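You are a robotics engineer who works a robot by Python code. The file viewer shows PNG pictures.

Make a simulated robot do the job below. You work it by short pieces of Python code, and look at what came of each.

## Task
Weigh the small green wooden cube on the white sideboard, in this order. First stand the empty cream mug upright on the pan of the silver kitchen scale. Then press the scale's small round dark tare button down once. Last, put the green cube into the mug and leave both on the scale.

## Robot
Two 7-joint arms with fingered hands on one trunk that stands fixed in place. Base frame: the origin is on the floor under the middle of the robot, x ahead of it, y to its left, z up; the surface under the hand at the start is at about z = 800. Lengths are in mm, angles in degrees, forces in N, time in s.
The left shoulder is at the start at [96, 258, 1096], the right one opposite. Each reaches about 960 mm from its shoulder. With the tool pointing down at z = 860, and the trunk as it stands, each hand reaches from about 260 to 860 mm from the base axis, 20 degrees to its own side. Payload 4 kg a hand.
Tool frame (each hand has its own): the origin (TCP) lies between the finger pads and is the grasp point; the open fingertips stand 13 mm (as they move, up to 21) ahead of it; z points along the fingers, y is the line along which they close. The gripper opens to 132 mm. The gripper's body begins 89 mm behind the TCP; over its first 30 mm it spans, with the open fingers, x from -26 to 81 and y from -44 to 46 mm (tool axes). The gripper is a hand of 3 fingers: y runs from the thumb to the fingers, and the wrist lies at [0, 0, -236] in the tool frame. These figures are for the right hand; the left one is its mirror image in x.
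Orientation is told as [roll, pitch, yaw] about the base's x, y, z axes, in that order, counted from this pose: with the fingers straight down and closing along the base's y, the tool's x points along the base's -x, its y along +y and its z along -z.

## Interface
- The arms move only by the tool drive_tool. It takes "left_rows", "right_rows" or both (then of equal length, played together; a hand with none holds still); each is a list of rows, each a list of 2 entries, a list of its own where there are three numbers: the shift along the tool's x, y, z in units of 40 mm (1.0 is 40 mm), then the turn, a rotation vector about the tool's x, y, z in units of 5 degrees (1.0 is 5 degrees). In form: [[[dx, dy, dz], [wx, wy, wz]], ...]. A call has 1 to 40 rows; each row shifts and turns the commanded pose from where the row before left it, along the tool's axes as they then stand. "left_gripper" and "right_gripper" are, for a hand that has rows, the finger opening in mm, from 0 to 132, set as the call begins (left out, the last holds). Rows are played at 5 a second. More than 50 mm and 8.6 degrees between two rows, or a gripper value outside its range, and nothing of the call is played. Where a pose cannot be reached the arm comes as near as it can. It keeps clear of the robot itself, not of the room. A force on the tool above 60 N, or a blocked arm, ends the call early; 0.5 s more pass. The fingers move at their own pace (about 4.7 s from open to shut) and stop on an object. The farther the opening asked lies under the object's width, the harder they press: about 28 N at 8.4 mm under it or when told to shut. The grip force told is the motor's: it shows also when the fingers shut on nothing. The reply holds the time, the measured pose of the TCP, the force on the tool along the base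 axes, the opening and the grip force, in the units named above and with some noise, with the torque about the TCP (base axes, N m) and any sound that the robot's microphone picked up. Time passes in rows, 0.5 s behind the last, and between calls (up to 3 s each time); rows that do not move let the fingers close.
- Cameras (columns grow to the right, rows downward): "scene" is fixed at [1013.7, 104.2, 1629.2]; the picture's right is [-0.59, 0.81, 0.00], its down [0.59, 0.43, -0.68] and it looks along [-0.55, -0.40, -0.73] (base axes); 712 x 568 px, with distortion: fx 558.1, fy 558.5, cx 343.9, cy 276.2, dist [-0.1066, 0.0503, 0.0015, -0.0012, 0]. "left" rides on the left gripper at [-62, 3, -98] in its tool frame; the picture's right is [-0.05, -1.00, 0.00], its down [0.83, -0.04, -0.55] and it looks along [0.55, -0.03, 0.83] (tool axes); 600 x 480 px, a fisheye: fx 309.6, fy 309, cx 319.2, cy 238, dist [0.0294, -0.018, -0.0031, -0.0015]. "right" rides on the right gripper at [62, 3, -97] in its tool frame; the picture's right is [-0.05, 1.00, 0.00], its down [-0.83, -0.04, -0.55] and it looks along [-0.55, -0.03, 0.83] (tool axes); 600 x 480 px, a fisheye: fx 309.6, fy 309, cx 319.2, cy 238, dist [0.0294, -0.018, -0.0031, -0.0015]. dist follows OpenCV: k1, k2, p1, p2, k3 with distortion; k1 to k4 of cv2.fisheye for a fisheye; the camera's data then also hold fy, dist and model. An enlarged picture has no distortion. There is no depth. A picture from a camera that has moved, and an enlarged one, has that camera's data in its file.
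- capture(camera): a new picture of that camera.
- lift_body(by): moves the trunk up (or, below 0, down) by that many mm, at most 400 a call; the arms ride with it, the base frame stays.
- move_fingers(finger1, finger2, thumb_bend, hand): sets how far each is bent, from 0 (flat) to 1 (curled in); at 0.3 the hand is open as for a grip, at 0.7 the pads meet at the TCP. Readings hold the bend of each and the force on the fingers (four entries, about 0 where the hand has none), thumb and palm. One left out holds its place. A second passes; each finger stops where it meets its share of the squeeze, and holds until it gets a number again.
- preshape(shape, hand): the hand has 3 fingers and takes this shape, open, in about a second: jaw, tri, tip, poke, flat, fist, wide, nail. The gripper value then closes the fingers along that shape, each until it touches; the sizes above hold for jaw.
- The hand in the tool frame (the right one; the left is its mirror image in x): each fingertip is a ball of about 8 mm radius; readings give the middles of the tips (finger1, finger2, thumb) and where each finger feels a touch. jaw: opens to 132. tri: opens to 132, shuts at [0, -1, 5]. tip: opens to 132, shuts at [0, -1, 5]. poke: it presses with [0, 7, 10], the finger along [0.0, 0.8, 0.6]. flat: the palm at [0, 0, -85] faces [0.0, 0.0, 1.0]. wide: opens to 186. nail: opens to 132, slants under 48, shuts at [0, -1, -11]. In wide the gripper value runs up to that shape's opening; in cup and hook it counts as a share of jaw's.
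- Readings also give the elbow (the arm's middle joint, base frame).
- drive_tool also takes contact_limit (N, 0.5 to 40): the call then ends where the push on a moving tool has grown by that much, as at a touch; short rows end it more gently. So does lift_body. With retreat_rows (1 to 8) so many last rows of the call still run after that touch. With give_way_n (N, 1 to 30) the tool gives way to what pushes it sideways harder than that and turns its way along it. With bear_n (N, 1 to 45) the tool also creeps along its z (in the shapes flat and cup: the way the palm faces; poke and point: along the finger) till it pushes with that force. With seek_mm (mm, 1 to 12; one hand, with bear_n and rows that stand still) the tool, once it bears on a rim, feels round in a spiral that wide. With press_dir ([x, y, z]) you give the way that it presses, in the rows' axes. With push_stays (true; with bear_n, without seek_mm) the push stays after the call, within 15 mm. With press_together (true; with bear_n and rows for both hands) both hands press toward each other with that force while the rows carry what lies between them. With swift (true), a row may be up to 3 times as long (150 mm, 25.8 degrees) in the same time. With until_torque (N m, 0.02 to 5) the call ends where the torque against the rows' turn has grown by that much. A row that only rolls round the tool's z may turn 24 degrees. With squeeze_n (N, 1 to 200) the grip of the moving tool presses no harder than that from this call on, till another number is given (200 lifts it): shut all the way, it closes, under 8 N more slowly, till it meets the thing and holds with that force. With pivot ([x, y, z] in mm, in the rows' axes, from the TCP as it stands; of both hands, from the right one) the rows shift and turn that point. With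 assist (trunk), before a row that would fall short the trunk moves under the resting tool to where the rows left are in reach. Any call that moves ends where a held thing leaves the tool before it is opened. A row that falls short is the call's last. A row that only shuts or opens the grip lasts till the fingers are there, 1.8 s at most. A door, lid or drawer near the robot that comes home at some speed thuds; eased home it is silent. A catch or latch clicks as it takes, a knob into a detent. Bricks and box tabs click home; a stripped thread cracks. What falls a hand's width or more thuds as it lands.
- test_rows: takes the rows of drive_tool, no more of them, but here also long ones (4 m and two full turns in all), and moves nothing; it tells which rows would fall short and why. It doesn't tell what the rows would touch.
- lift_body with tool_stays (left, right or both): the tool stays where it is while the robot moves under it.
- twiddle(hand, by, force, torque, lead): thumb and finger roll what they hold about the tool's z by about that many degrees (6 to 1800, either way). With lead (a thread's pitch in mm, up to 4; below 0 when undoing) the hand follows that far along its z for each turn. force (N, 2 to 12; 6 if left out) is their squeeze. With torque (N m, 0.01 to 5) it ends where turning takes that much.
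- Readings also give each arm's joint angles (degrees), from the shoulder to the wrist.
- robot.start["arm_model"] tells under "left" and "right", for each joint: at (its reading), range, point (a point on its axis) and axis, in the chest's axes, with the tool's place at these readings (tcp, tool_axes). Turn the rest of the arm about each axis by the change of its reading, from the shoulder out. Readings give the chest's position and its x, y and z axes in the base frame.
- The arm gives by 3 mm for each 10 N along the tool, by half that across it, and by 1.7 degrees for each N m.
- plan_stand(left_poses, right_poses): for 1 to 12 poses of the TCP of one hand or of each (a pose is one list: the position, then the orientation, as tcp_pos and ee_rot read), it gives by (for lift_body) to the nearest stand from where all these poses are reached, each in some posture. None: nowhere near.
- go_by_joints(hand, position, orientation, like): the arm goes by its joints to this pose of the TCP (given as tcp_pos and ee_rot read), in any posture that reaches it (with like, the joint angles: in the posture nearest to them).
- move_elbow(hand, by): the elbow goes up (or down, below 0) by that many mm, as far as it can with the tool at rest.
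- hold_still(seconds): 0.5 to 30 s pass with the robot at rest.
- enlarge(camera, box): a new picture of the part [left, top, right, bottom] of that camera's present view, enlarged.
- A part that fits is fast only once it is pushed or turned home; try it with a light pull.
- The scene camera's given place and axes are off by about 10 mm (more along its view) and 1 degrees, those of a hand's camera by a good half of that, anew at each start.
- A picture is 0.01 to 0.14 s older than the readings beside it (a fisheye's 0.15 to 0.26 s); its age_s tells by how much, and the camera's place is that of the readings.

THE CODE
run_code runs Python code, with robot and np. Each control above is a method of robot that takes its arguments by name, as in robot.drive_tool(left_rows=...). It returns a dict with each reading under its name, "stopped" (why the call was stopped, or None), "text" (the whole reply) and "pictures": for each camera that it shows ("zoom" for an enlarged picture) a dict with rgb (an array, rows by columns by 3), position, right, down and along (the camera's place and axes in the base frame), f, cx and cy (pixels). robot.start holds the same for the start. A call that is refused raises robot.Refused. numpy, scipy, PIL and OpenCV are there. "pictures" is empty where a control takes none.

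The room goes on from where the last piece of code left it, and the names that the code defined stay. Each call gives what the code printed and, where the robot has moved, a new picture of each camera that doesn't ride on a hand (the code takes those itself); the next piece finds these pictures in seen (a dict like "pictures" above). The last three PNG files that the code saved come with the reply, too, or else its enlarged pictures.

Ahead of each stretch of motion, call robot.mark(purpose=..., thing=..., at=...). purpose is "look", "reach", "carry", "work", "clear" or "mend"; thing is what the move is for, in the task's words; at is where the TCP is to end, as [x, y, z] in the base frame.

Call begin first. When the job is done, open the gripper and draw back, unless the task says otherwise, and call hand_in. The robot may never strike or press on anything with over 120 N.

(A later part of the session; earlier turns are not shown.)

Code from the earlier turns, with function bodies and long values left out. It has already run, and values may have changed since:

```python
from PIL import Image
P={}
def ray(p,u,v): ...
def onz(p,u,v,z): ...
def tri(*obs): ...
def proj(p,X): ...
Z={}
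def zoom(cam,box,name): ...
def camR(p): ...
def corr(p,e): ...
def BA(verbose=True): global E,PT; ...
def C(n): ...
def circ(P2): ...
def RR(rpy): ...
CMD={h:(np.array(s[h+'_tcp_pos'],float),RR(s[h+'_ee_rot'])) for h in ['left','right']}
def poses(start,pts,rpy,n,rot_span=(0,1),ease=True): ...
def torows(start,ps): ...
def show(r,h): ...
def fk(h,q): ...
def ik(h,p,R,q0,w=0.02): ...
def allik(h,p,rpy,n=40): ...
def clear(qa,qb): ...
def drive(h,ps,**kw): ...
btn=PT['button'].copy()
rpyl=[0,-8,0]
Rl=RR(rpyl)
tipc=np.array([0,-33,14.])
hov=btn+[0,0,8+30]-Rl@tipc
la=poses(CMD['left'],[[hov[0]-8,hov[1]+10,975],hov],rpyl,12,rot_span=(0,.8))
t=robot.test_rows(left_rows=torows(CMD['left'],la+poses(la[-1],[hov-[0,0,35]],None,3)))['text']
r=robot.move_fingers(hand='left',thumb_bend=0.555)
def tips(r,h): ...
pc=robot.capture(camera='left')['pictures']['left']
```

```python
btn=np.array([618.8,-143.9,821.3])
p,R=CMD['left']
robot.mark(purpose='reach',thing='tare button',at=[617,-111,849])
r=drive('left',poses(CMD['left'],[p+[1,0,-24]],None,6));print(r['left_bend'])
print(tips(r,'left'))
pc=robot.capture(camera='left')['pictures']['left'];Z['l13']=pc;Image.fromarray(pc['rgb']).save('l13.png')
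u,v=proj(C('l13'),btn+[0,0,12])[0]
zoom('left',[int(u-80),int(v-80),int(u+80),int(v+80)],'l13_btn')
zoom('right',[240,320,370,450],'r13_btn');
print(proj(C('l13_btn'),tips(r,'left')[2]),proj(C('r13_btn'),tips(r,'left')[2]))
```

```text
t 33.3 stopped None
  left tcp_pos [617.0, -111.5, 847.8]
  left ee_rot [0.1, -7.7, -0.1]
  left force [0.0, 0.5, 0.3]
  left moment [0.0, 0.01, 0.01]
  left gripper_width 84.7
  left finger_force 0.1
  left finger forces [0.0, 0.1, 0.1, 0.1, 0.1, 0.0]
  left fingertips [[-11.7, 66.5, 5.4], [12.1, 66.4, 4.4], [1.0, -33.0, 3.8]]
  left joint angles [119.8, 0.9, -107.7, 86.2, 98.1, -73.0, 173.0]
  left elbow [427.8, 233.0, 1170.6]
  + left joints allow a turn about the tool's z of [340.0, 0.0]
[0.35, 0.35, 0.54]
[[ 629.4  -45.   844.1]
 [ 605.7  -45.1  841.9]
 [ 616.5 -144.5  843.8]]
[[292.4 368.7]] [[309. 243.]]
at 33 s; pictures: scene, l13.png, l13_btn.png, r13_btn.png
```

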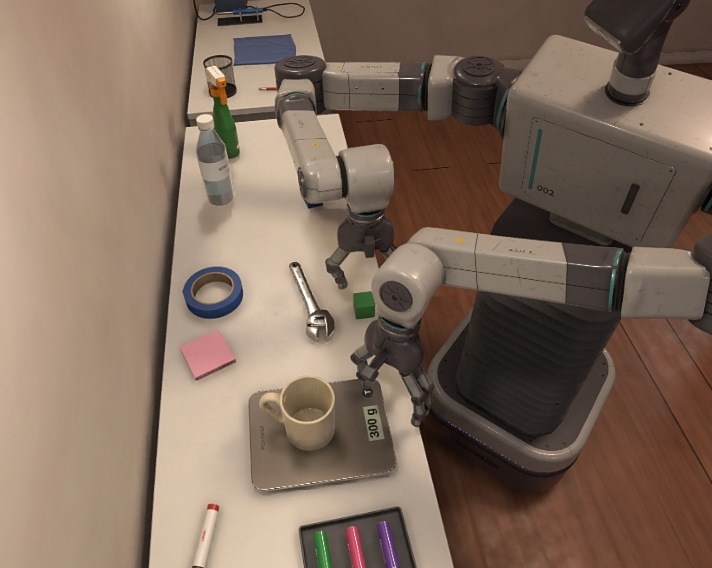

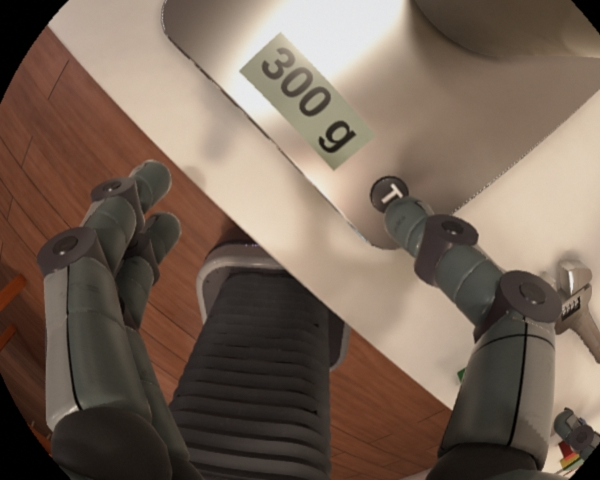

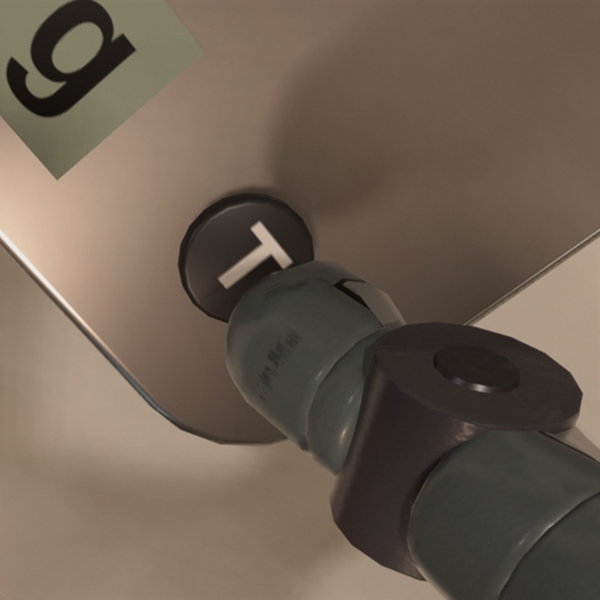

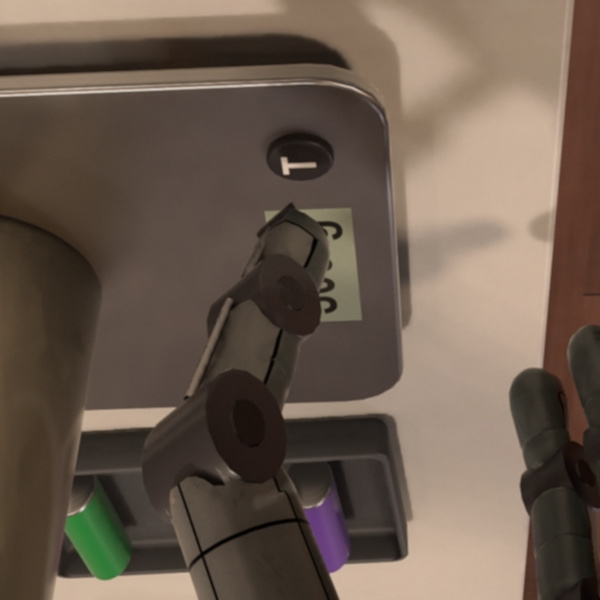

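```python
print(tri((C('l13_btn'),305,340),(C('r13_btn'),295,243)),tri((C('l13_btn'),247,259),(C('r13_btn'),300,161)))
p,R=CMD['left']
robot.mark(purpose='work',thing='tare button',at=[618,-111,829])
dz=np.cumsum([4,4.5,3.5,1.8,1.3,1.2,1.2,1.2,1.2,1.2,1.2,1.2])
ps=[(p+[0.7,0.8,-d],R) for d in dz]
ps+=[(ps[-1][0]+[0,0,d],R) for d in [5,14,24]]
r=drive('left',ps,contact_limit=6,retreat_rows=3)
print(r['text'][-700:])
zoom('scene',[235,355,415,515],'s14');
zoom('right',[240,320,370,450],'r14_btn');
```

```text
(array([ 619.8, -145.8,  842.9]), [0.3, 0.3]) (array([ 621.5, -143.8,  819. ]), [0.4, 0.4])
t 37.0 stopped None
  left tcp_pos [618.1, -110.0, 855.6]
  left ee_rot [0.1, -7.8, -0.1]
  left force [0.1, 0.2, 1.1]
  left moment [-0.02, -0.02, -0.02]
  left gripper_width 86.4
  left finger_force 0.1
  left finger forces [0.0, 0.1, 0.0, 0.0, 0.0, 0.1]
  left fingertips [[-11.7, 66.5, 5.4], [12.1, 66.4, 4.4], [0.7, -34.6, 1.7]]
  left joint angles [122.0, 0.4, -109.6, 86.1, 100.8, -71.4, 172.4]
  left elbow [425.0, 232.2, 1185.9]
  + left joints allow a turn about the tool's z of [340.0, 0.0]
  + a touch in row 11; it went on from row 13 
  + heard click
 [0.2, 0.1, 45.3]
right_force: [0.0, 0.4, 0.1]
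right_moment: [0.03, -0.01, 0.03]
right_gripper_width: 57.6
right_finger_force: 0.1
right_shape: jaw
right_bend: [0.53, 0.53, 0.52]
right_finger forces: [0.0, 0.0, 0.0, 0.0, 0.0, 0.1]
right_fingertips: [[13.6, 37.3, 5.2], [-12.1, 35.3, 5.8], [0.5, -37.9, 3.6]]
right_joint angles: [95.2, 67.4, -74.3, 118.0, -90.3, 97.7, 94.9]
right_elbow: [254.0, -565.0, 1078.8]
left joints allow a turn about the tool's z of: [340.0, 0.0]
a touch in row 11; it went on from row 13
trunk travel left (down, up): [-142.0, 320.0]
chest position: [62.0, -2.1, 1104.4]
chest axes: [[0.9647, 0.0006, -0.2633], [-0.0001, 1.0, 0.0019], [0.2633, -0.0018, 0.9647]]
heard: click
at 37 s; pictures: scene, s14.png, r14_btn.png
```

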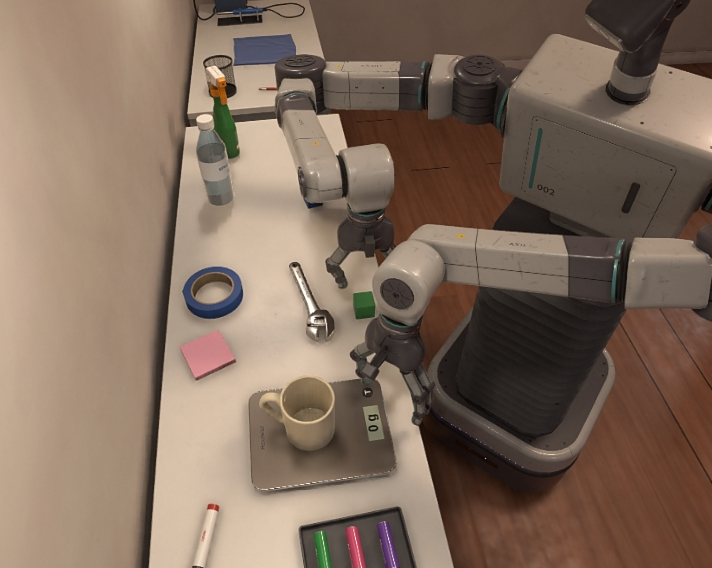

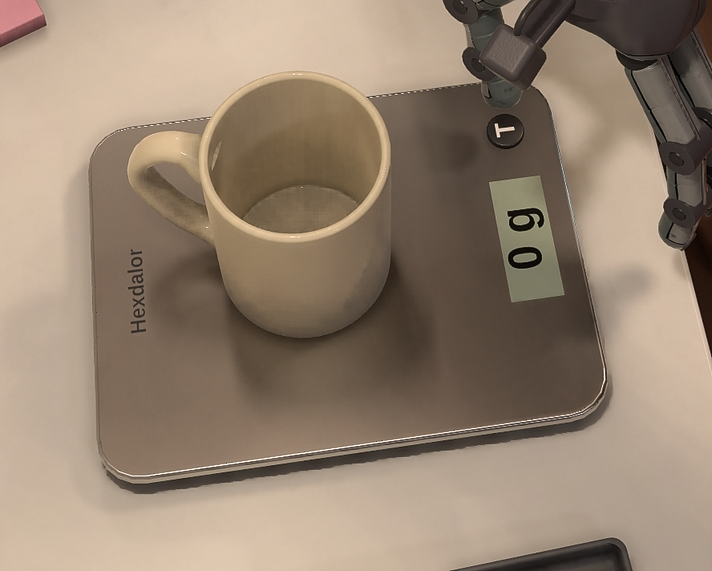

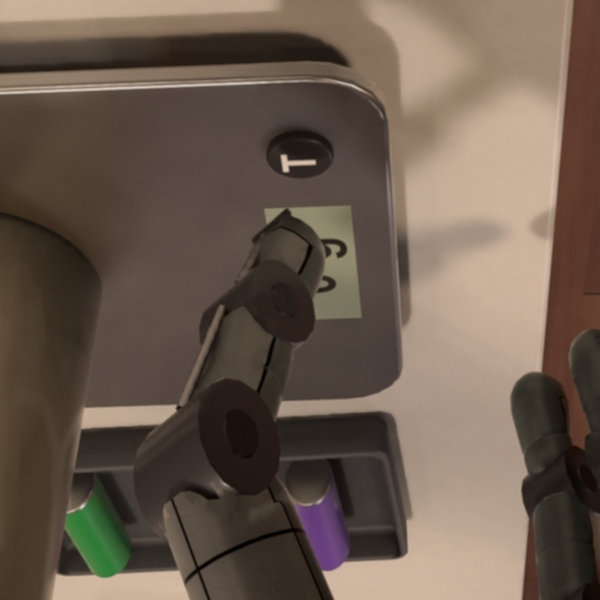

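```python
CMD['left']=(np.array(r['left_tcp_pos']),RR(r['left_ee_rot']))
la=poses(CMD['left'],[[612,-100,920],[560,20,990]],[0,0,0],10)
t=robot.test_rows(left_rows=torows(CMD['left'],la))['text'];print(t)
if t.startswith('every row'):
    robot.mark(purpose='clear',thing='tare button',at=[560,20,990])
    r=drive('left',la)
print(r['right_tcp_pos'],r['right_ee_rot'],CMD['right'][0])
cs=np.array([onz(C('r8_cube'),*q,834) for q in [(145,240),(425,224),(424,469),(175,483)]]);print(cs,cs.mean(0),np.linalg.norm(cs-np.roll(cs,1,0),axis=1))
print([np.degrees(np.arctan2(*(cs[i]-cs[i-1])[[1,0]])) for i in range(4)])
print('bottom',[onz(C('r8_cube'),*q,800) for q in [(169,165),(400,152)]])
print('mug from scene',circ([onz(C('s9_mug'),*q,913) for q in [(198,160),(294,71),(391,150),(295,243)]]))
```

```text
every row is in reach
left fingertips at the last pose, as now bent (base frame): [[572.0, 86.0, 984.0], [548.0, 86.0, 984.0], [560.0, -15.0, 987.0]]
t 39.5 stopped None
  left tcp_pos [559.3, 19.7, 989.6]
  left ee_rot [0.0, -0.2, 0.1]
  left force [-0.3, 0.3, 0.5]
  left moment [0.0, 0.04, -0.03]
  left gripper_width 86.4
  left finger_force 0.1
  left finger forces [0.1, 0.1, 0.0, 0.1, 0.0, 0.1]
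  left fingertips [[-11.7, 66.5, 5.4], [12.1, 66.4, 4.4], [0.7, -34.6, 1.7]]
  left joint angles [134.3, 23.5, -101.0, 104.8, 115.8, -84.5, 167.6]
  left elbow [380.2, 365.6, 1251.5]
  + left joints allow a turn about the tool's z of [340.0, -30.0]
[468.1, -257.2, 885.7] [0.3, 0.2, 45.1] [ 468.9 -256.8  885. ]
[[ 471.6 -282.   834. ]
 [ 446.1 -256.7  834. ]
 [ 471.3 -231.3  834. ]
 [ 496.9 -256.5  834. ]] [ 471.5 -256.6  834. ] [35.9 35.9 35.8 36. ]
[np.float64(-134.86455510740237), np.float64(135.1922049213982), np.float64(45.20113737633386), np.float64(-44.618282971136864)]
bottom [array([ 471.2, -281.6,  800. ]), array([ 446.4, -256.9,  800. ])]
mug from scene (array([ 725.4, -177.9]), np.float64(39.97778527318952), array([-0.1,  0.1, -0.1,  0.1]))
at 39 s; pictures: scene
```

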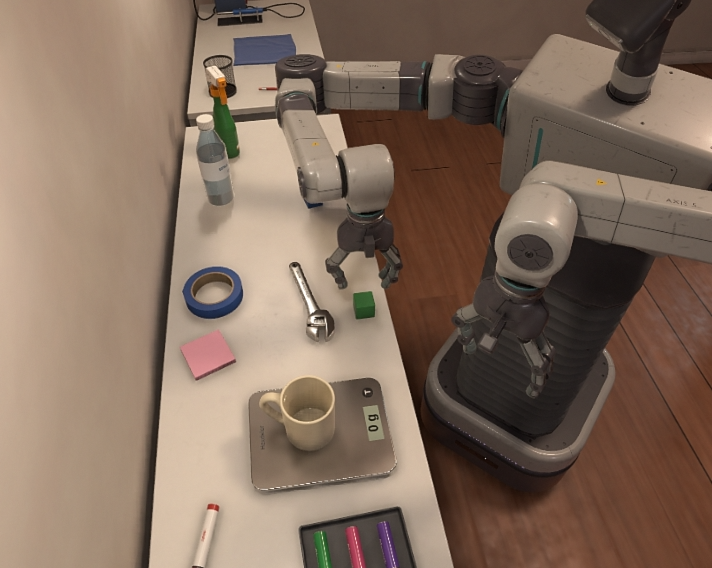

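```python
robot.mark(purpose='reach',thing='small green wooden cube',at=[470,-257,832])
r=drive('right',poses(CMD['right'],[[470.3,-257,832.5]],[0,0,45],6))
print(tips(r,'right'))
pc=robot.capture(camera='right')['pictures']['right'];Z['r15']=pc;Image.fromarray(pc['rgb']).save('r15.png')
zoom('right',[185,100,455,320],'r15_cube');zoom('scene',[315,260,410,335],'s15')
print(proj(C('r15_cube'),tips(r,'right')),proj(C('s15'),tips(r,'right')))
```

```text
t 40.9 stopped None
  right tcp_pos [470.9, -258.9, 835.6]
  right ee_rot [0.3, 0.2, 45.1]
  right force [0.5, -0.4, -0.6]
  right moment [-0.01, -0.01, 0.05]
  right gripper_width 57.6
  right finger_force 0.1
  right finger forces [0.0, 0.0, 0.0, 0.0, 0.1, 0.0]
  right fingertips [[13.6, 37.3, 5.2], [-12.1, 35.3, 5.8], [0.5, -37.9, 3.6]]
  right joint angles [90.2, 67.7, -76.7, 117.8, -95.2, 92.3, 94.2]
  right elbow [248.3, -563.2, 1063.1]
  + right joints allow a turn about the tool's z of [70.0, -260.0]
[[ 434.8 -242.2  830.6]
 [ 454.4 -225.4  829.9]
 [ 497.4 -286.   831.8]]
[[486.5 286.5]
 [462.6 391.3]
 [117.9 365.3]] [[493.6 250.6]
 [505.6 331.7]
 [203.8 323.5]]
at 41 s; pictures: scene, r15.png, r15_cube.png, s15.png
```

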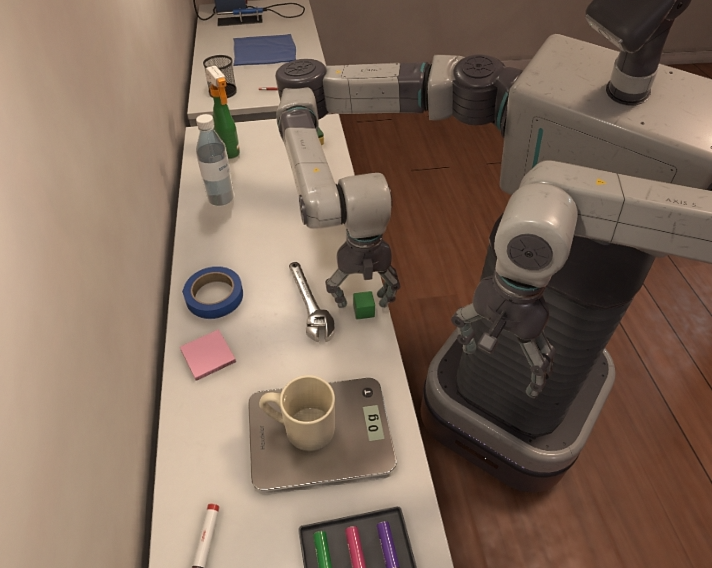

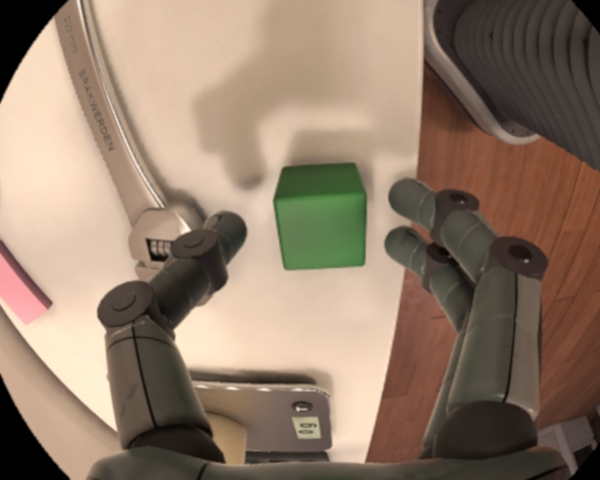

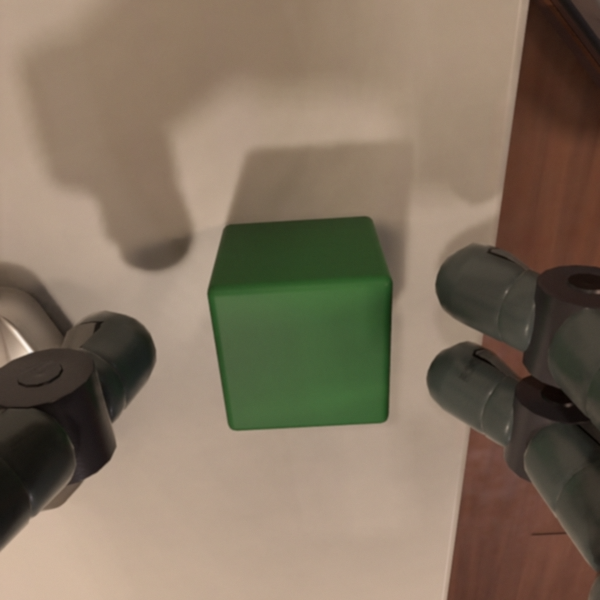

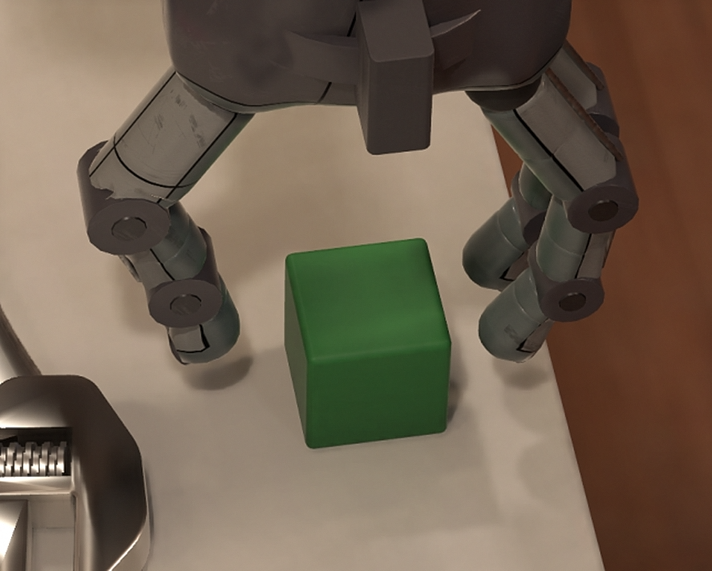

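```python
A,B=C('r15_cube'),C('s15');pm=np.array(r['right_tcp_pos']);Rm=RR(r['right_ee_rot'])
T={}
for n,a,b in [('f1',(476,286),(492,262)),('f2',(463,378),(508,331)),('th',(117,352),(208,328)),('c1',(208,290),(286,254)),('c2',(392,277),(426,237)),('c3',(389,423),(451,342)),('c4',(229,431),(307,359))]:
    x,e=tri((A,*a),(B,*b));T[n]=Rm.T@(x-pm);print(n,x,e,T[n])
print(np.mean([T[k] for k in ['c1','c2','c3','c4']],0),(T['f1']+T['f2'])/4+T['th']/2)
```

```text
f1 [ 436.3 -241.9  827.7] [0.3, 0.3] [12.3 36.5  8.1]
f2 [ 452.5 -226.2  827.6] [0.3, 0.3] [-10.2  36.1   8.1]
th [ 496.3 -286.7  828.8] [0.9, 0.9] [  1.7 -37.6   6.6]
c1 [ 469.4 -282.4  834.3] [0.9, 0.9] [ 17.7 -15.5   1.2]
c2 [ 444.3 -257.8  833.6] [1.3, 1.3] [18.  19.6  2.2]
c3 [ 468.8 -233.2  834.1] [1.0, 1.0] [-16.7  19.7   1.5]
c4 [ 493.7 -258.3  834.4] [0.7, 0.7] [-16.5 -15.7   1. ]
[0.6 2.  1.5] [ 1.4 -0.7  7.3]
at 41 s; pictures: none, as the robot has not moved
```

```python
CMD['right']=(pm,Rm)
a=poses(CMD['right'],[pm+Rm@[0,2.4,2.5]],None,2);a+=[a[-1]]*5
r=drive('right',a,right_gripper=25,squeeze_n=10)
print(tips(r,'right'))
pc=robot.capture(camera='right')['pictures']['right'];Z['r16']=pc
zoom('right',[185,100,455,320],'r16_cube');zoom('scene',[315,260,410,335],'s16');
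```

```text
t 42.4 stopped None
  right tcp_pos [469.0, -257.3, 831.4]
  right ee_rot [0.3, 0.2, 45.1]
  right force [0.0, -0.2, 0.3]
  right moment [0.0, 0.0, 0.01]
  right gripper_width 33.5
  right finger_force 9.4
  right finger forces [4.0, 4.6, 0.0, 0.1, 8.4, 0.0]
  right fingertips [[12.3, 23.8, 4.8], [-12.6, 24.0, 5.6], [-0.8, -26.5, 4.3]]
  right joint angles [89.9, 67.7, -76.9, 118.1, -95.5, 92.0, 94.5]
  right elbow [250.6, -560.3, 1061.1]
  + left_mean force [-0.06, -0.1, 0.06]
  + right_mean force [0.0, -0.18, -0.04]
  + right_touch [[11.3, 18.4, 5.1], [-12.2, 18.1, 4.6], [-0.2, -18.0, 4.2]]
  + right joints allow a turn about the tool's z of [70.0, -260.0]
[[ 443.4 -249.2  826.8]
 [ 460.9 -231.4  825.9]
 [ 488.3 -275.4  827. ]]
at 42 s; pictures: scene, r16_cube.png, s16.png
```

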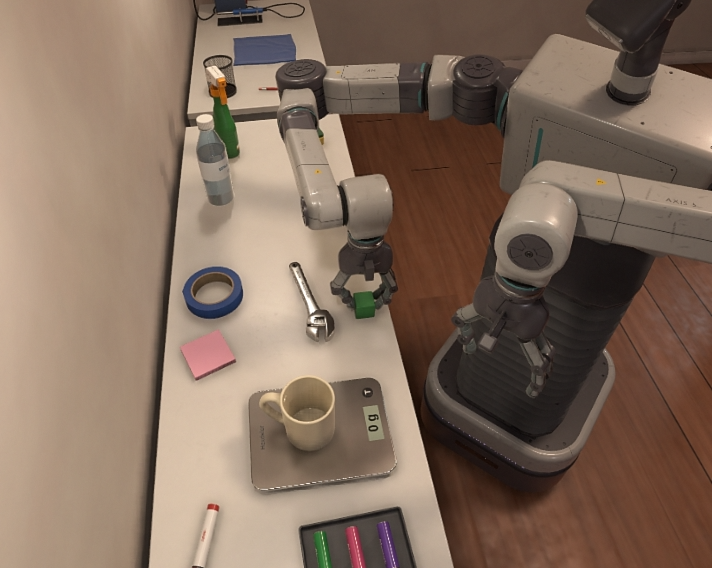

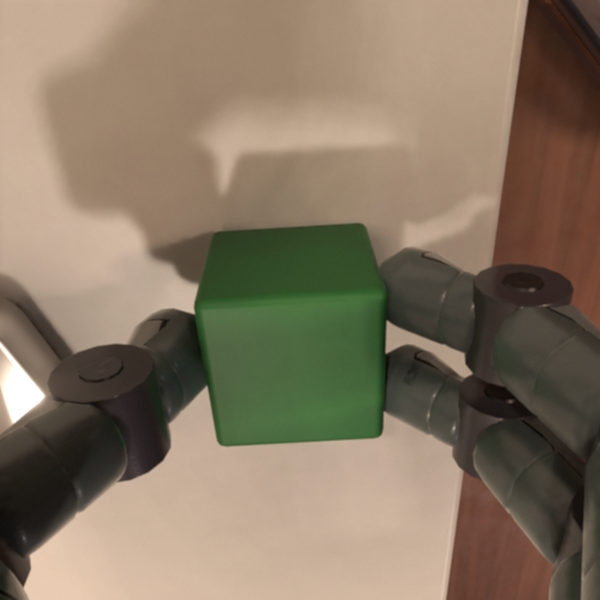

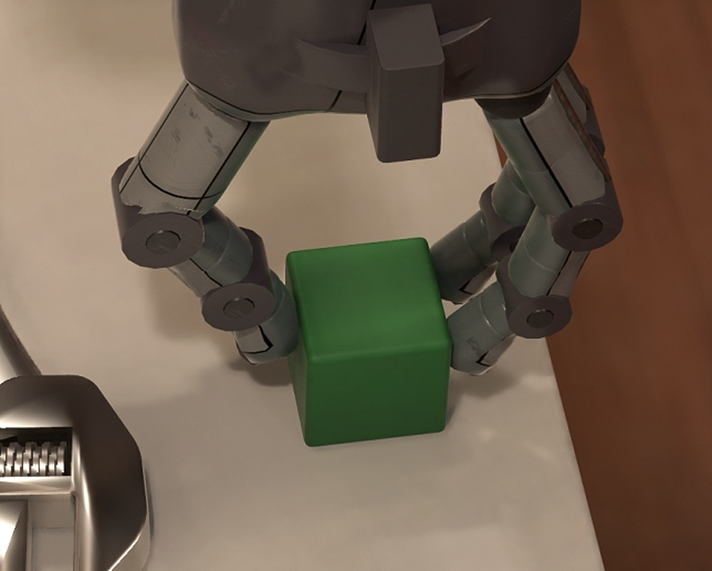

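```python
pm=np.array(r['right_tcp_pos']);Rm=RR(r['right_ee_rot'])
def onx(p,u,v,x):
    o,d=ray(p,u,v);o=Rm.T@(o-pm);d=Rm.T@d;return o+d*(x-o[0])/d[0]
print('thumb barrel',onx(C('s16'),238,308,-10.5),onx(C('r16_cube'),101,369,10.5),'finger barrel',onx(C('s16'),540,318,-22.5),onx(C('r16_cube'),523,282,22.5))
p=CMD['right'][0];mug=np.array([726.8,-177.7,913])
a=poses(CMD['right'],[[p[0],p[1],900],[560,-229,985],[mug[0],mug[1],990],[mug[0],mug[1],956]],None,17)
print(np.array([q[0] for q in a]))
t=robot.test_rows(right_rows=torows(CMD['right'],a))['text'];print(t)
if t.startswith('every row'):
    robot.mark(purpose='carry',thing='small green wooden cube',at=[727,-178,923])
    r=drive('right',a)
    zoom('right',[170,70,470,340],'r17');zoom('scene',[240,320,390,460],'s17')
```

```text
thumb barrel [-10.5 -33.3 -18.1] [ 10.5 -34.8 -14.5] finger barrel [-22.5  38.7 -14.8] [ 22.5  37.2 -13. ]
[[ 469.2 -257.2  836.3]
 [ 469.6 -257.1  845.6]
 [ 471.3 -256.6  860.7]
 [ 475.8 -255.1  880.7]
 [ 485.2 -252.2  903.9]
 [ 500.8 -247.4  927.8]
 [ 522.8 -240.5  949.6]
 [ 550.2 -232.1  966.9]
 [ 580.8 -222.6  978.6]
 [ 612.3 -212.9  985. ]
 [ 642.6 -203.6  987.5]
 [ 670.3 -195.1  987.2]
 [ 694.2 -187.7  984.2]
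 [ 712.8 -182.   977.7]
 [ 723.6 -178.7  967.9]
 [ 726.6 -177.8  959.1]
 [ 726.8 -177.7  956. ]]
every row is in reach
right fingertips at the last pose, as now bent (base frame): [[700.0, -168.0, 950.0], [717.0, -151.0, 950.0], [743.0, -194.0, 950.0]]
t 46.8 stopped None
  right tcp_pos [725.5, -176.4, 955.1]
  right ee_rot [0.2, 0.2, 45.1]
  right force [-0.1, 0.5, -0.1]
  right moment [-0.01, 0.02, -0.02]
  right gripper_width 33.5
  right finger_force 10.2
  right finger forces [3.9, 4.5, 0.0, 0.1, 8.5, 0.1]
  right fingertips [[12.3, 23.8, 4.8], [-12.6, 24.0, 5.6], [-0.8, -26.5, 4.3]]
  right joint angles [109.1, 25.7, -79.9, 54.1, -94.1, 101.7, 73.1]
  right elbow [414.4, -377.6, 1123.9]
  + right_touch [[12.0, 18.1, 5.0], [-11.8, 18.4, 4.9], [-0.3, -17.9, 3.1]]
  + right joints allow a turn about the tool's z of [100.0, -240.0]
at 47 s; pictures: scene, r17.png, s17.png
```

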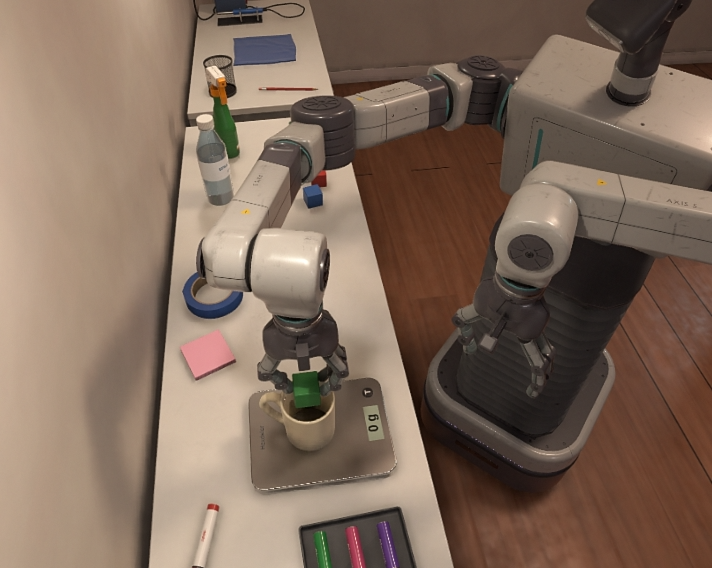

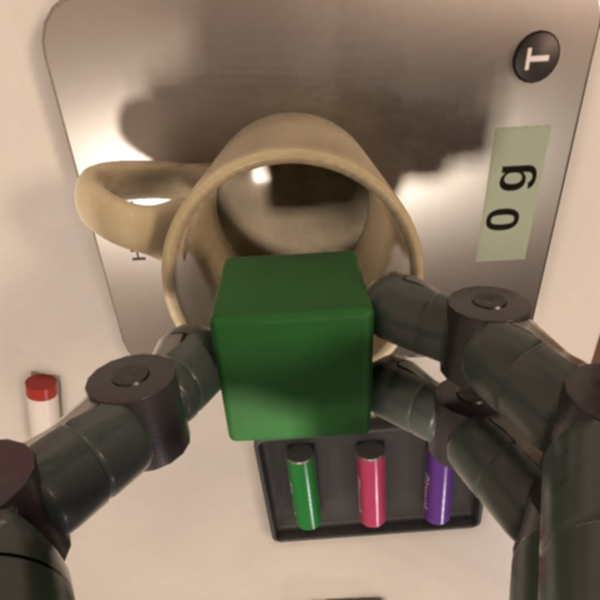

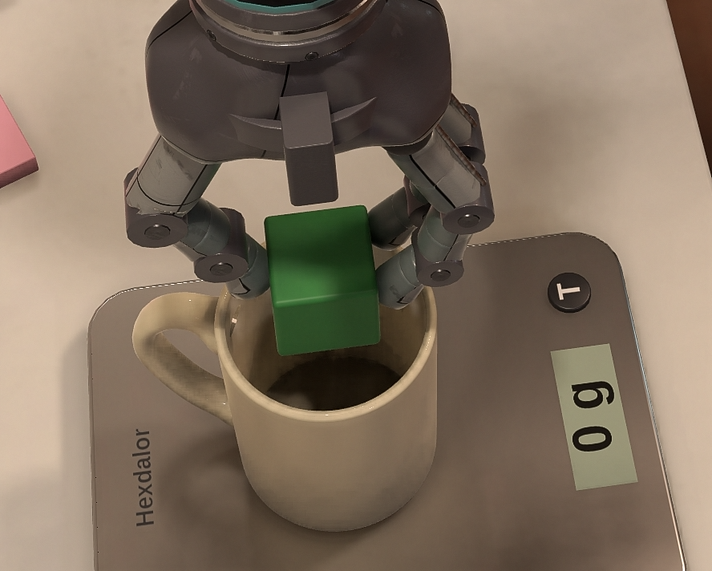

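```python
pm=np.array(r['right_tcp_pos']);Rm=RR(r['right_ee_rot'])
for z in [911,913,915]:
    print(z,circ([onz(C('r17'),*q,z) for q in [(162,268),(172,320),(285,147),(424,270),(396,347)]]))
cc=[tri((C('r17'),*a),(C('s17'),*b)) for a,b in [((212,318),(263,216)),((374,308),(367,205)),((370,433),(379,287)),((230,440),(272,300))]]
print(cc,np.mean([c[0] for c in cc],0))
def clr(h,dl,dy=0.):
    P_=[]
    for sx,ty,jy,jz in [(12.4,24+dl,38+dl,-14),(-12.4,24+dl,38+dl,-14),(0,-26.5-dl,-36-dl,-16)]:
        for u in np.linspace(0,1,12): P_.append((sx,ty+(jy-ty)*u+dy,5+(jz-5)*u,9))
        for ex in np.linspace(-10.5,10.5,5):
            for an in np.linspace(0,6.28,16): P_.append((sx+ex,jy+dy+8.5*np.cos(an),jz+8.5*np.sin(an),0))
    return min(np.hypot(np.hypot(x,y)-38.2,(h-z)+1.9)-1.9-rr for x,y,z,rr in P_)
for h in [6,8,10,12,14,16]: print(h,[round(clr(h,dl,dy),1) for dl in [0,3] for dy in [0,-1.5]])
```

```text
911 (array([ 727. , -178.3]), np.float64(40.2680267320486), array([-0.2,  0.2,  0.1, -0.1,  0.1]))
913 (array([ 726.4, -178.9]), np.float64(39.71849608727611), array([-0.2,  0.1,  0.1, -0.1,  0.1]))
915 (array([ 725.7, -179.5]), np.float64(39.16896544249467), array([-0.2,  0.1,  0.1, -0.1,  0.1]))
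[(array([ 726.9, -201.3,  960.6]), [0.2, 0.2]), (array([ 702.2, -176.2,  959.1]), [1.1, 1.1]), (array([ 726. , -152.3,  960.4]), [1.3, 1.3]), (array([ 750.7, -177.6,  961.1]), [0.5, 0.5])] [ 726.5 -176.8  960.3]
6 [np.float64(0.0), np.float64(-0.4), np.float64(-2.2), np.float64(-3.1)]
8 [np.float64(1.1), np.float64(0.4), np.float64(-1.1), np.float64(-2.2)]
10 [np.float64(2.2), np.float64(1.4), np.float64(0.0), np.float64(-0.9)]
12 [np.float64(3.4), np.float64(2.6), np.float64(1.4), np.float64(0.5)]
14 [np.float64(4.7), np.float64(4.0), np.float64(2.9), np.float64(2.2)]
16 [np.float64(6.2), np.float64(5.5), np.float64(4.5), np.float64(3.9)]
at 47 s; pictures: none, as the robot has not moved
```

```python
CMD['right']=(pm,Rm)
r=drive('right',poses(CMD['right'],[[726.4,-178.1,925.5]],None,6),contact_limit=3)
zoom('right',[150,60,490,380],'r18');zoom('scene',[240,335,400,485],'s18');
```

```text
t 48.8 stopped None
  right tcp_pos [727.7, -178.8, 925.3]
  right ee_rot [0.2, 0.2, 45.1]
  right force [0.1, 0.6, 0.6]
  right moment [-0.03, -0.02, 0.01]
  right gripper_width 33.2
  right finger_force 9.9
  right finger forces [3.9, 5.0, 0.0, 0.0, 8.8, 0.0]
  right fingertips [[12.3, 23.8, 4.8], [-12.6, 24.0, 5.6], [-0.8, -26.5, 4.3]]
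  right joint angles [106.6, 26.5, -80.5, 55.2, -94.8, 99.2, 73.2]
  right elbow [414.8, -383.0, 1109.3]
  + right_touch [[11.7, 18.8, 4.2], [-12.4, 18.5, 5.1], [0.3, -18.1, 3.7]]
  + right joints allow a turn about the tool's z of [100.0, -240.0]
at 49 s; pictures: scene, r18.png, s18.png
```

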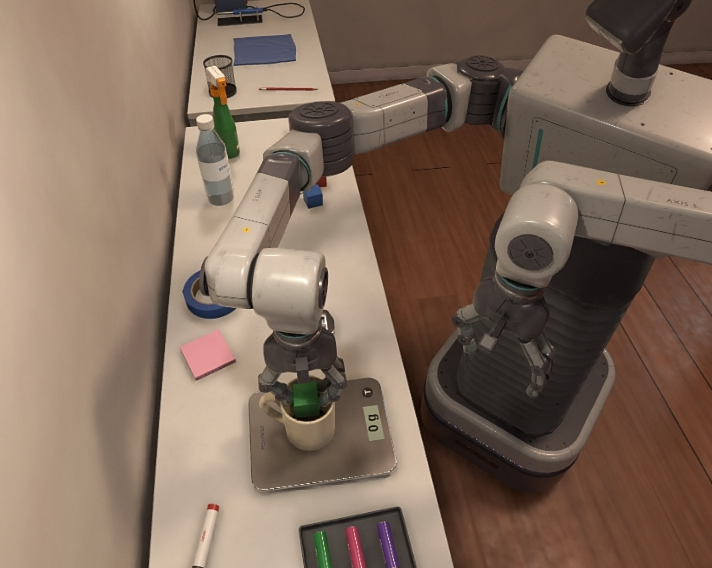

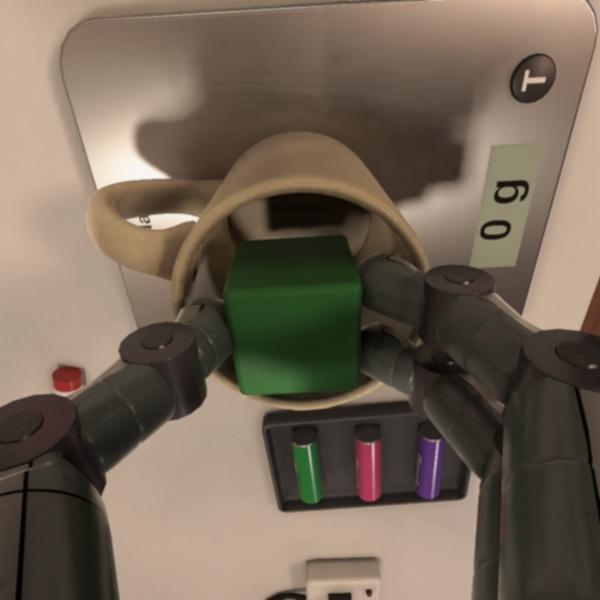

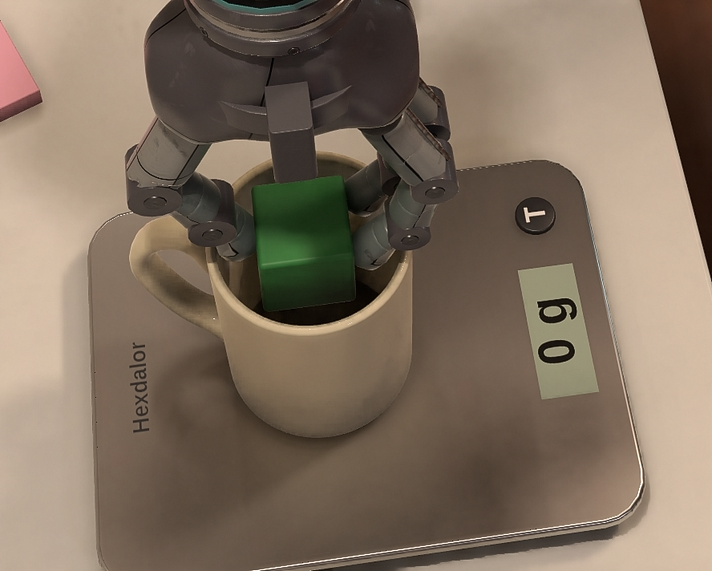

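```python
robot.mark(purpose='clear',thing='small green wooden cube',at=[727,-178,925])
r=drive('right',[CMD['right']]*4,right_gripper=40)
zoom('right',[150,60,490,380],'r19');zoom('scene',[240,335,400,485],'s19');
```

```text
t 50.5 stopped None
  right tcp_pos [727.5, -178.5, 925.6]
  right ee_rot [0.3, 0.2, 45.1]
  right force [0.1, -0.2, 0.2]
  right moment [0.0, 0.0, 0.02]
  right gripper_width 39.8
  right finger_force 0.1
  right finger forces [0.0, 0.0, 0.0, 0.1, 0.8, 0.0]
  right fingertips [[12.7, 27.1, 6.1], [-12.6, 27.1, 5.2], [-0.2, -28.0, 4.5]]
  right joint angles [106.6, 26.5, -80.5, 55.2, -94.8, 99.2, 73.2]
  right elbow [414.8, -383.0, 1109.3]
  + left_mean force [-0.07, 0.23, 0.09]
  + right_mean force [-0.14, 0.08, 0.1]
  + right_touch [None, None, [4.4, -33.1, 11.8]]
  + right joints allow a turn about the tool's z of [100.0, -240.0]
at 51 s; pictures: scene, r19.png, s19.png
```

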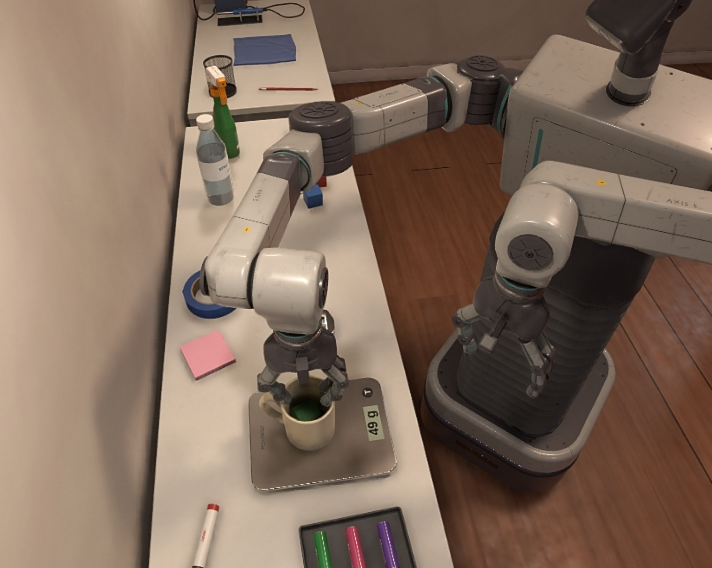

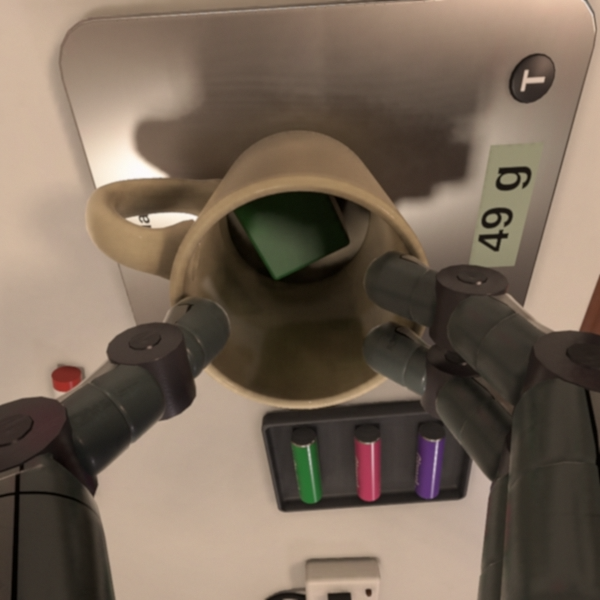

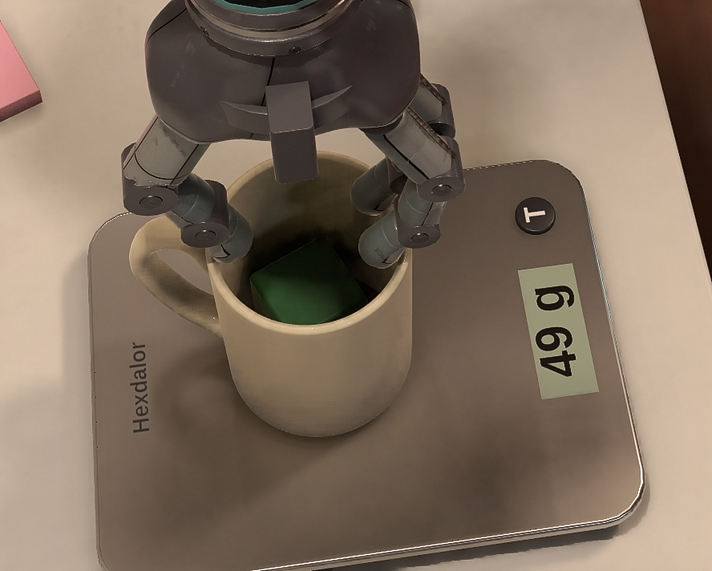

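```python
robot.mark(purpose='clear',thing='small green wooden cube',at=[620,-290,1020])
p,R=CMD['right']
a=poses(CMD['right'],[p+[-0.7,0.7,25]],None,3,ease=False)
b=poses(a[-1],[[p[0]-5,p[1]-5,1000],[620,-290,1020]],None,10)
t=robot.test_rows(right_rows=torows(CMD['right'],a+b))['text'];print(t)
if t.startswith('every row'):
    r=drive('right',a)
    r=drive('right',b,right_gripper=100)
    zoom('scene',[235,355,415,515],'s20')
    pc=robot.capture(camera='scene')['pictures']['scene']
    Image.fromarray(np.hstack([P['scene']['rgb'][:,130:470],pc['rgb'][:,130:470]])).resize((1020,852)).save('cmp.png')
```

```text
every row is in reach
right fingertips at the last pose, as now bent (base frame): [[593.0, -279.0, 1014.0], [609.0, -261.0, 1014.0], [640.0, -309.0, 1015.0]]
t 51.5 stopped None
  right tcp_pos [726.1, -178.7, 950.1]
  right ee_rot [0.3, 0.2, 45.1]
  right force [0.5, -0.8, -0.3]
  right moment [-0.01, 0.02, -0.01]
  right gripper_width 40.3
  right finger_force 0.0
  right finger forces [0.0, 0.0, 0.0, 0.1, 0.0, 0.0]
  right fingertips [[12.7, 27.1, 6.1], [-12.6, 27.1, 5.2], [0.0, -29.2, 3.8]]
  right joint angles [108.6, 26.0, -79.9, 54.2, -94.3, 101.3, 72.9]
  right elbow [414.8, -378.7, 1121.3]
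  + right joints allow a turn about the tool's z of [100.0, -240.0]
t 54.7 stopped None
  right tcp_pos [620.3, -289.8, 1019.1]
  right ee_rot [0.3, 0.2, 45.1]
  right force [0.7, -0.4, 0.5]
  right moment [0.01, -0.01, -0.02]
  right gripper_width 99.3
  right finger_force 0.0
  right finger forces [0.0, 0.1, 0.0, 0.0, 0.1, 0.0]
  right fingertips [[11.9, 57.5, 5.9], [-12.3, 56.6, 6.3], [-0.6, -58.7, 4.1]]
  right joint angles [115.4, 50.6, -80.8, 80.9, -86.1, 108.0, 76.2]
  right elbow [331.1, -499.3, 1144.9]
  + right joints allow a turn about the tool's z of [90.0, -240.0]
at 55 s; pictures: scene, s20.png, cmp.png
```

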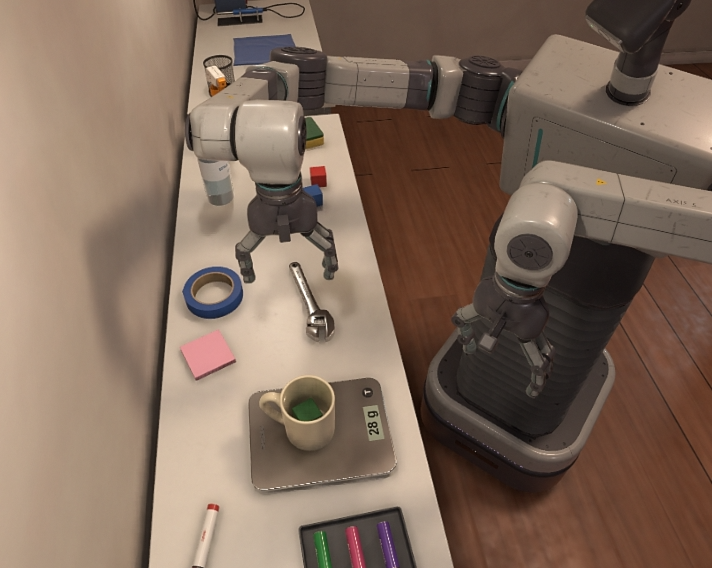

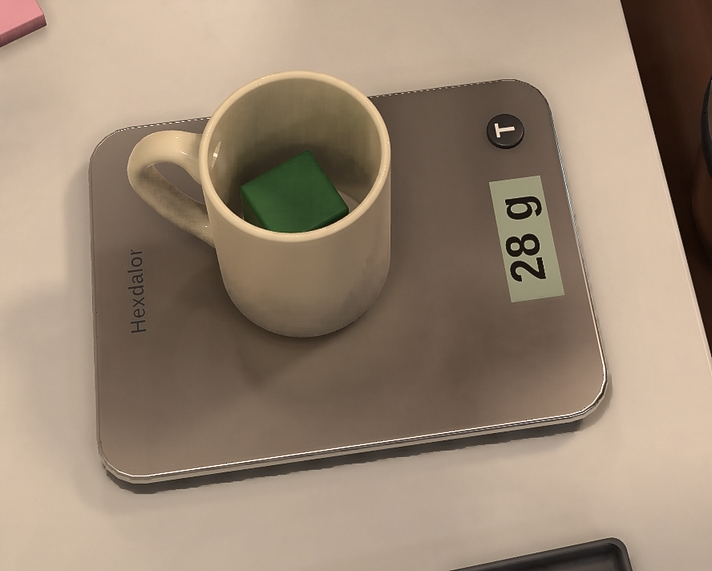

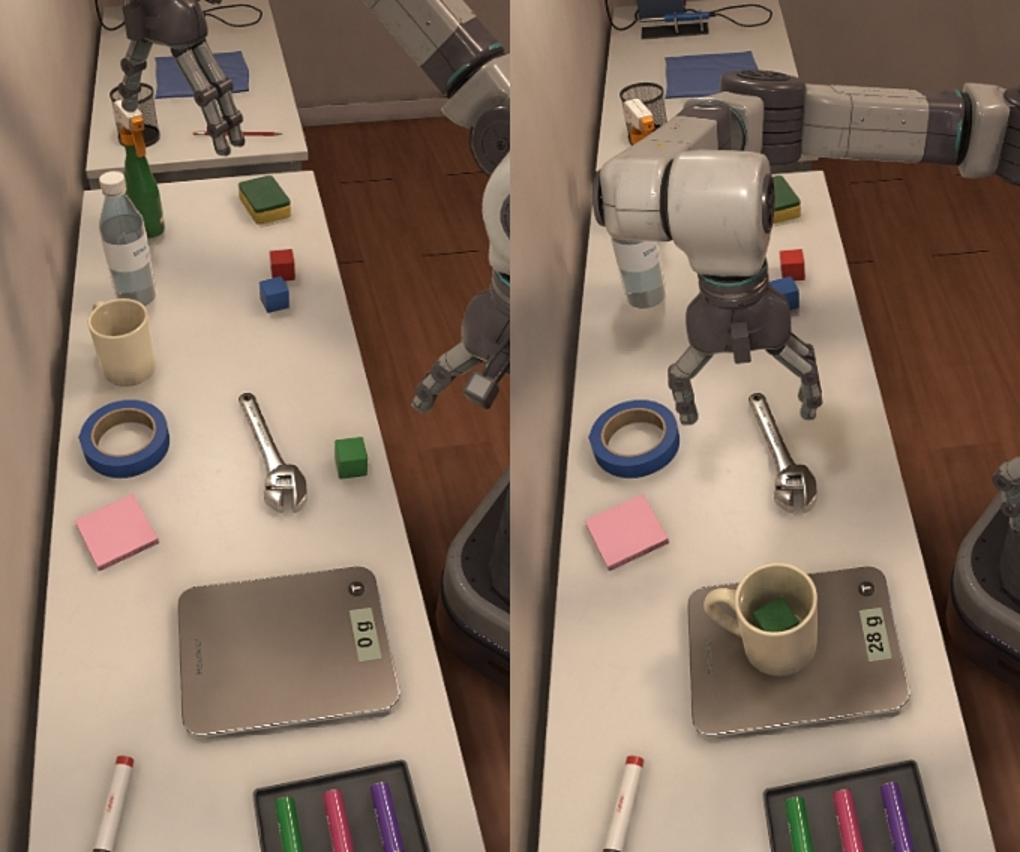

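```python
zoom('scene',[160,175,270,285],'s21')
Image.fromarray(np.hstack([Z['s_mug']['rgb'][:300,150:600],Z['s21']['rgb'][:300,150:600]])).save('cmp2.png')
for n in ['r2','r3']:
    print(n,proj(C(n),[PT['cap'][0],PT['cap'][1],802]))
```

```text
r2 [[120.2 246.5]]
r3 [[118.5 248.1]]
at 55 s; pictures: s21.png, cmp2.png
```

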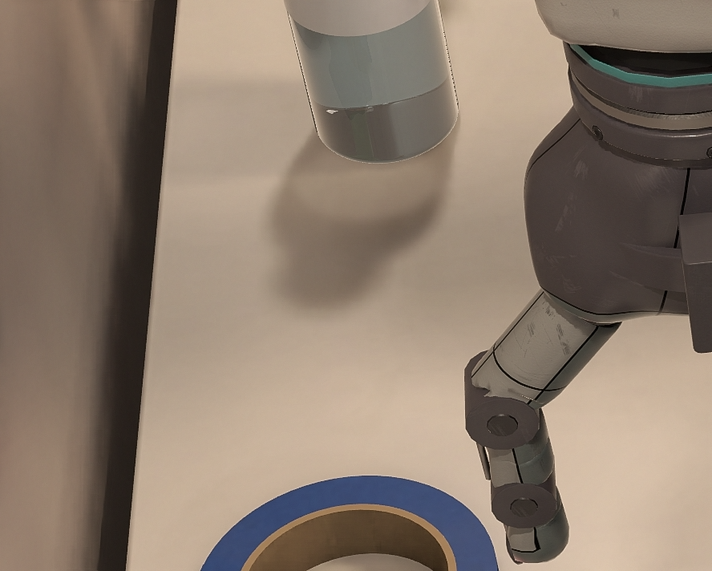

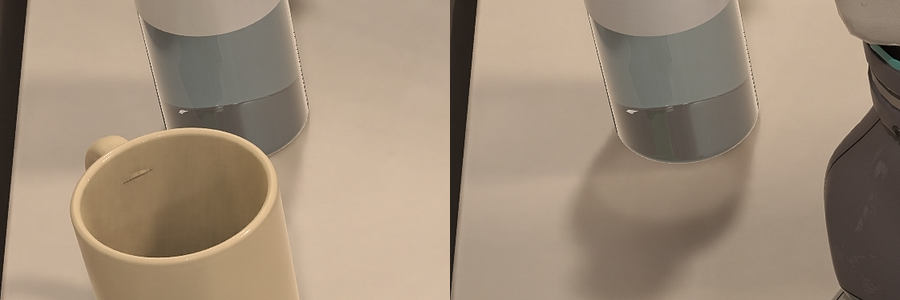

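Request:
hand_in()

```text
Handed in.
```

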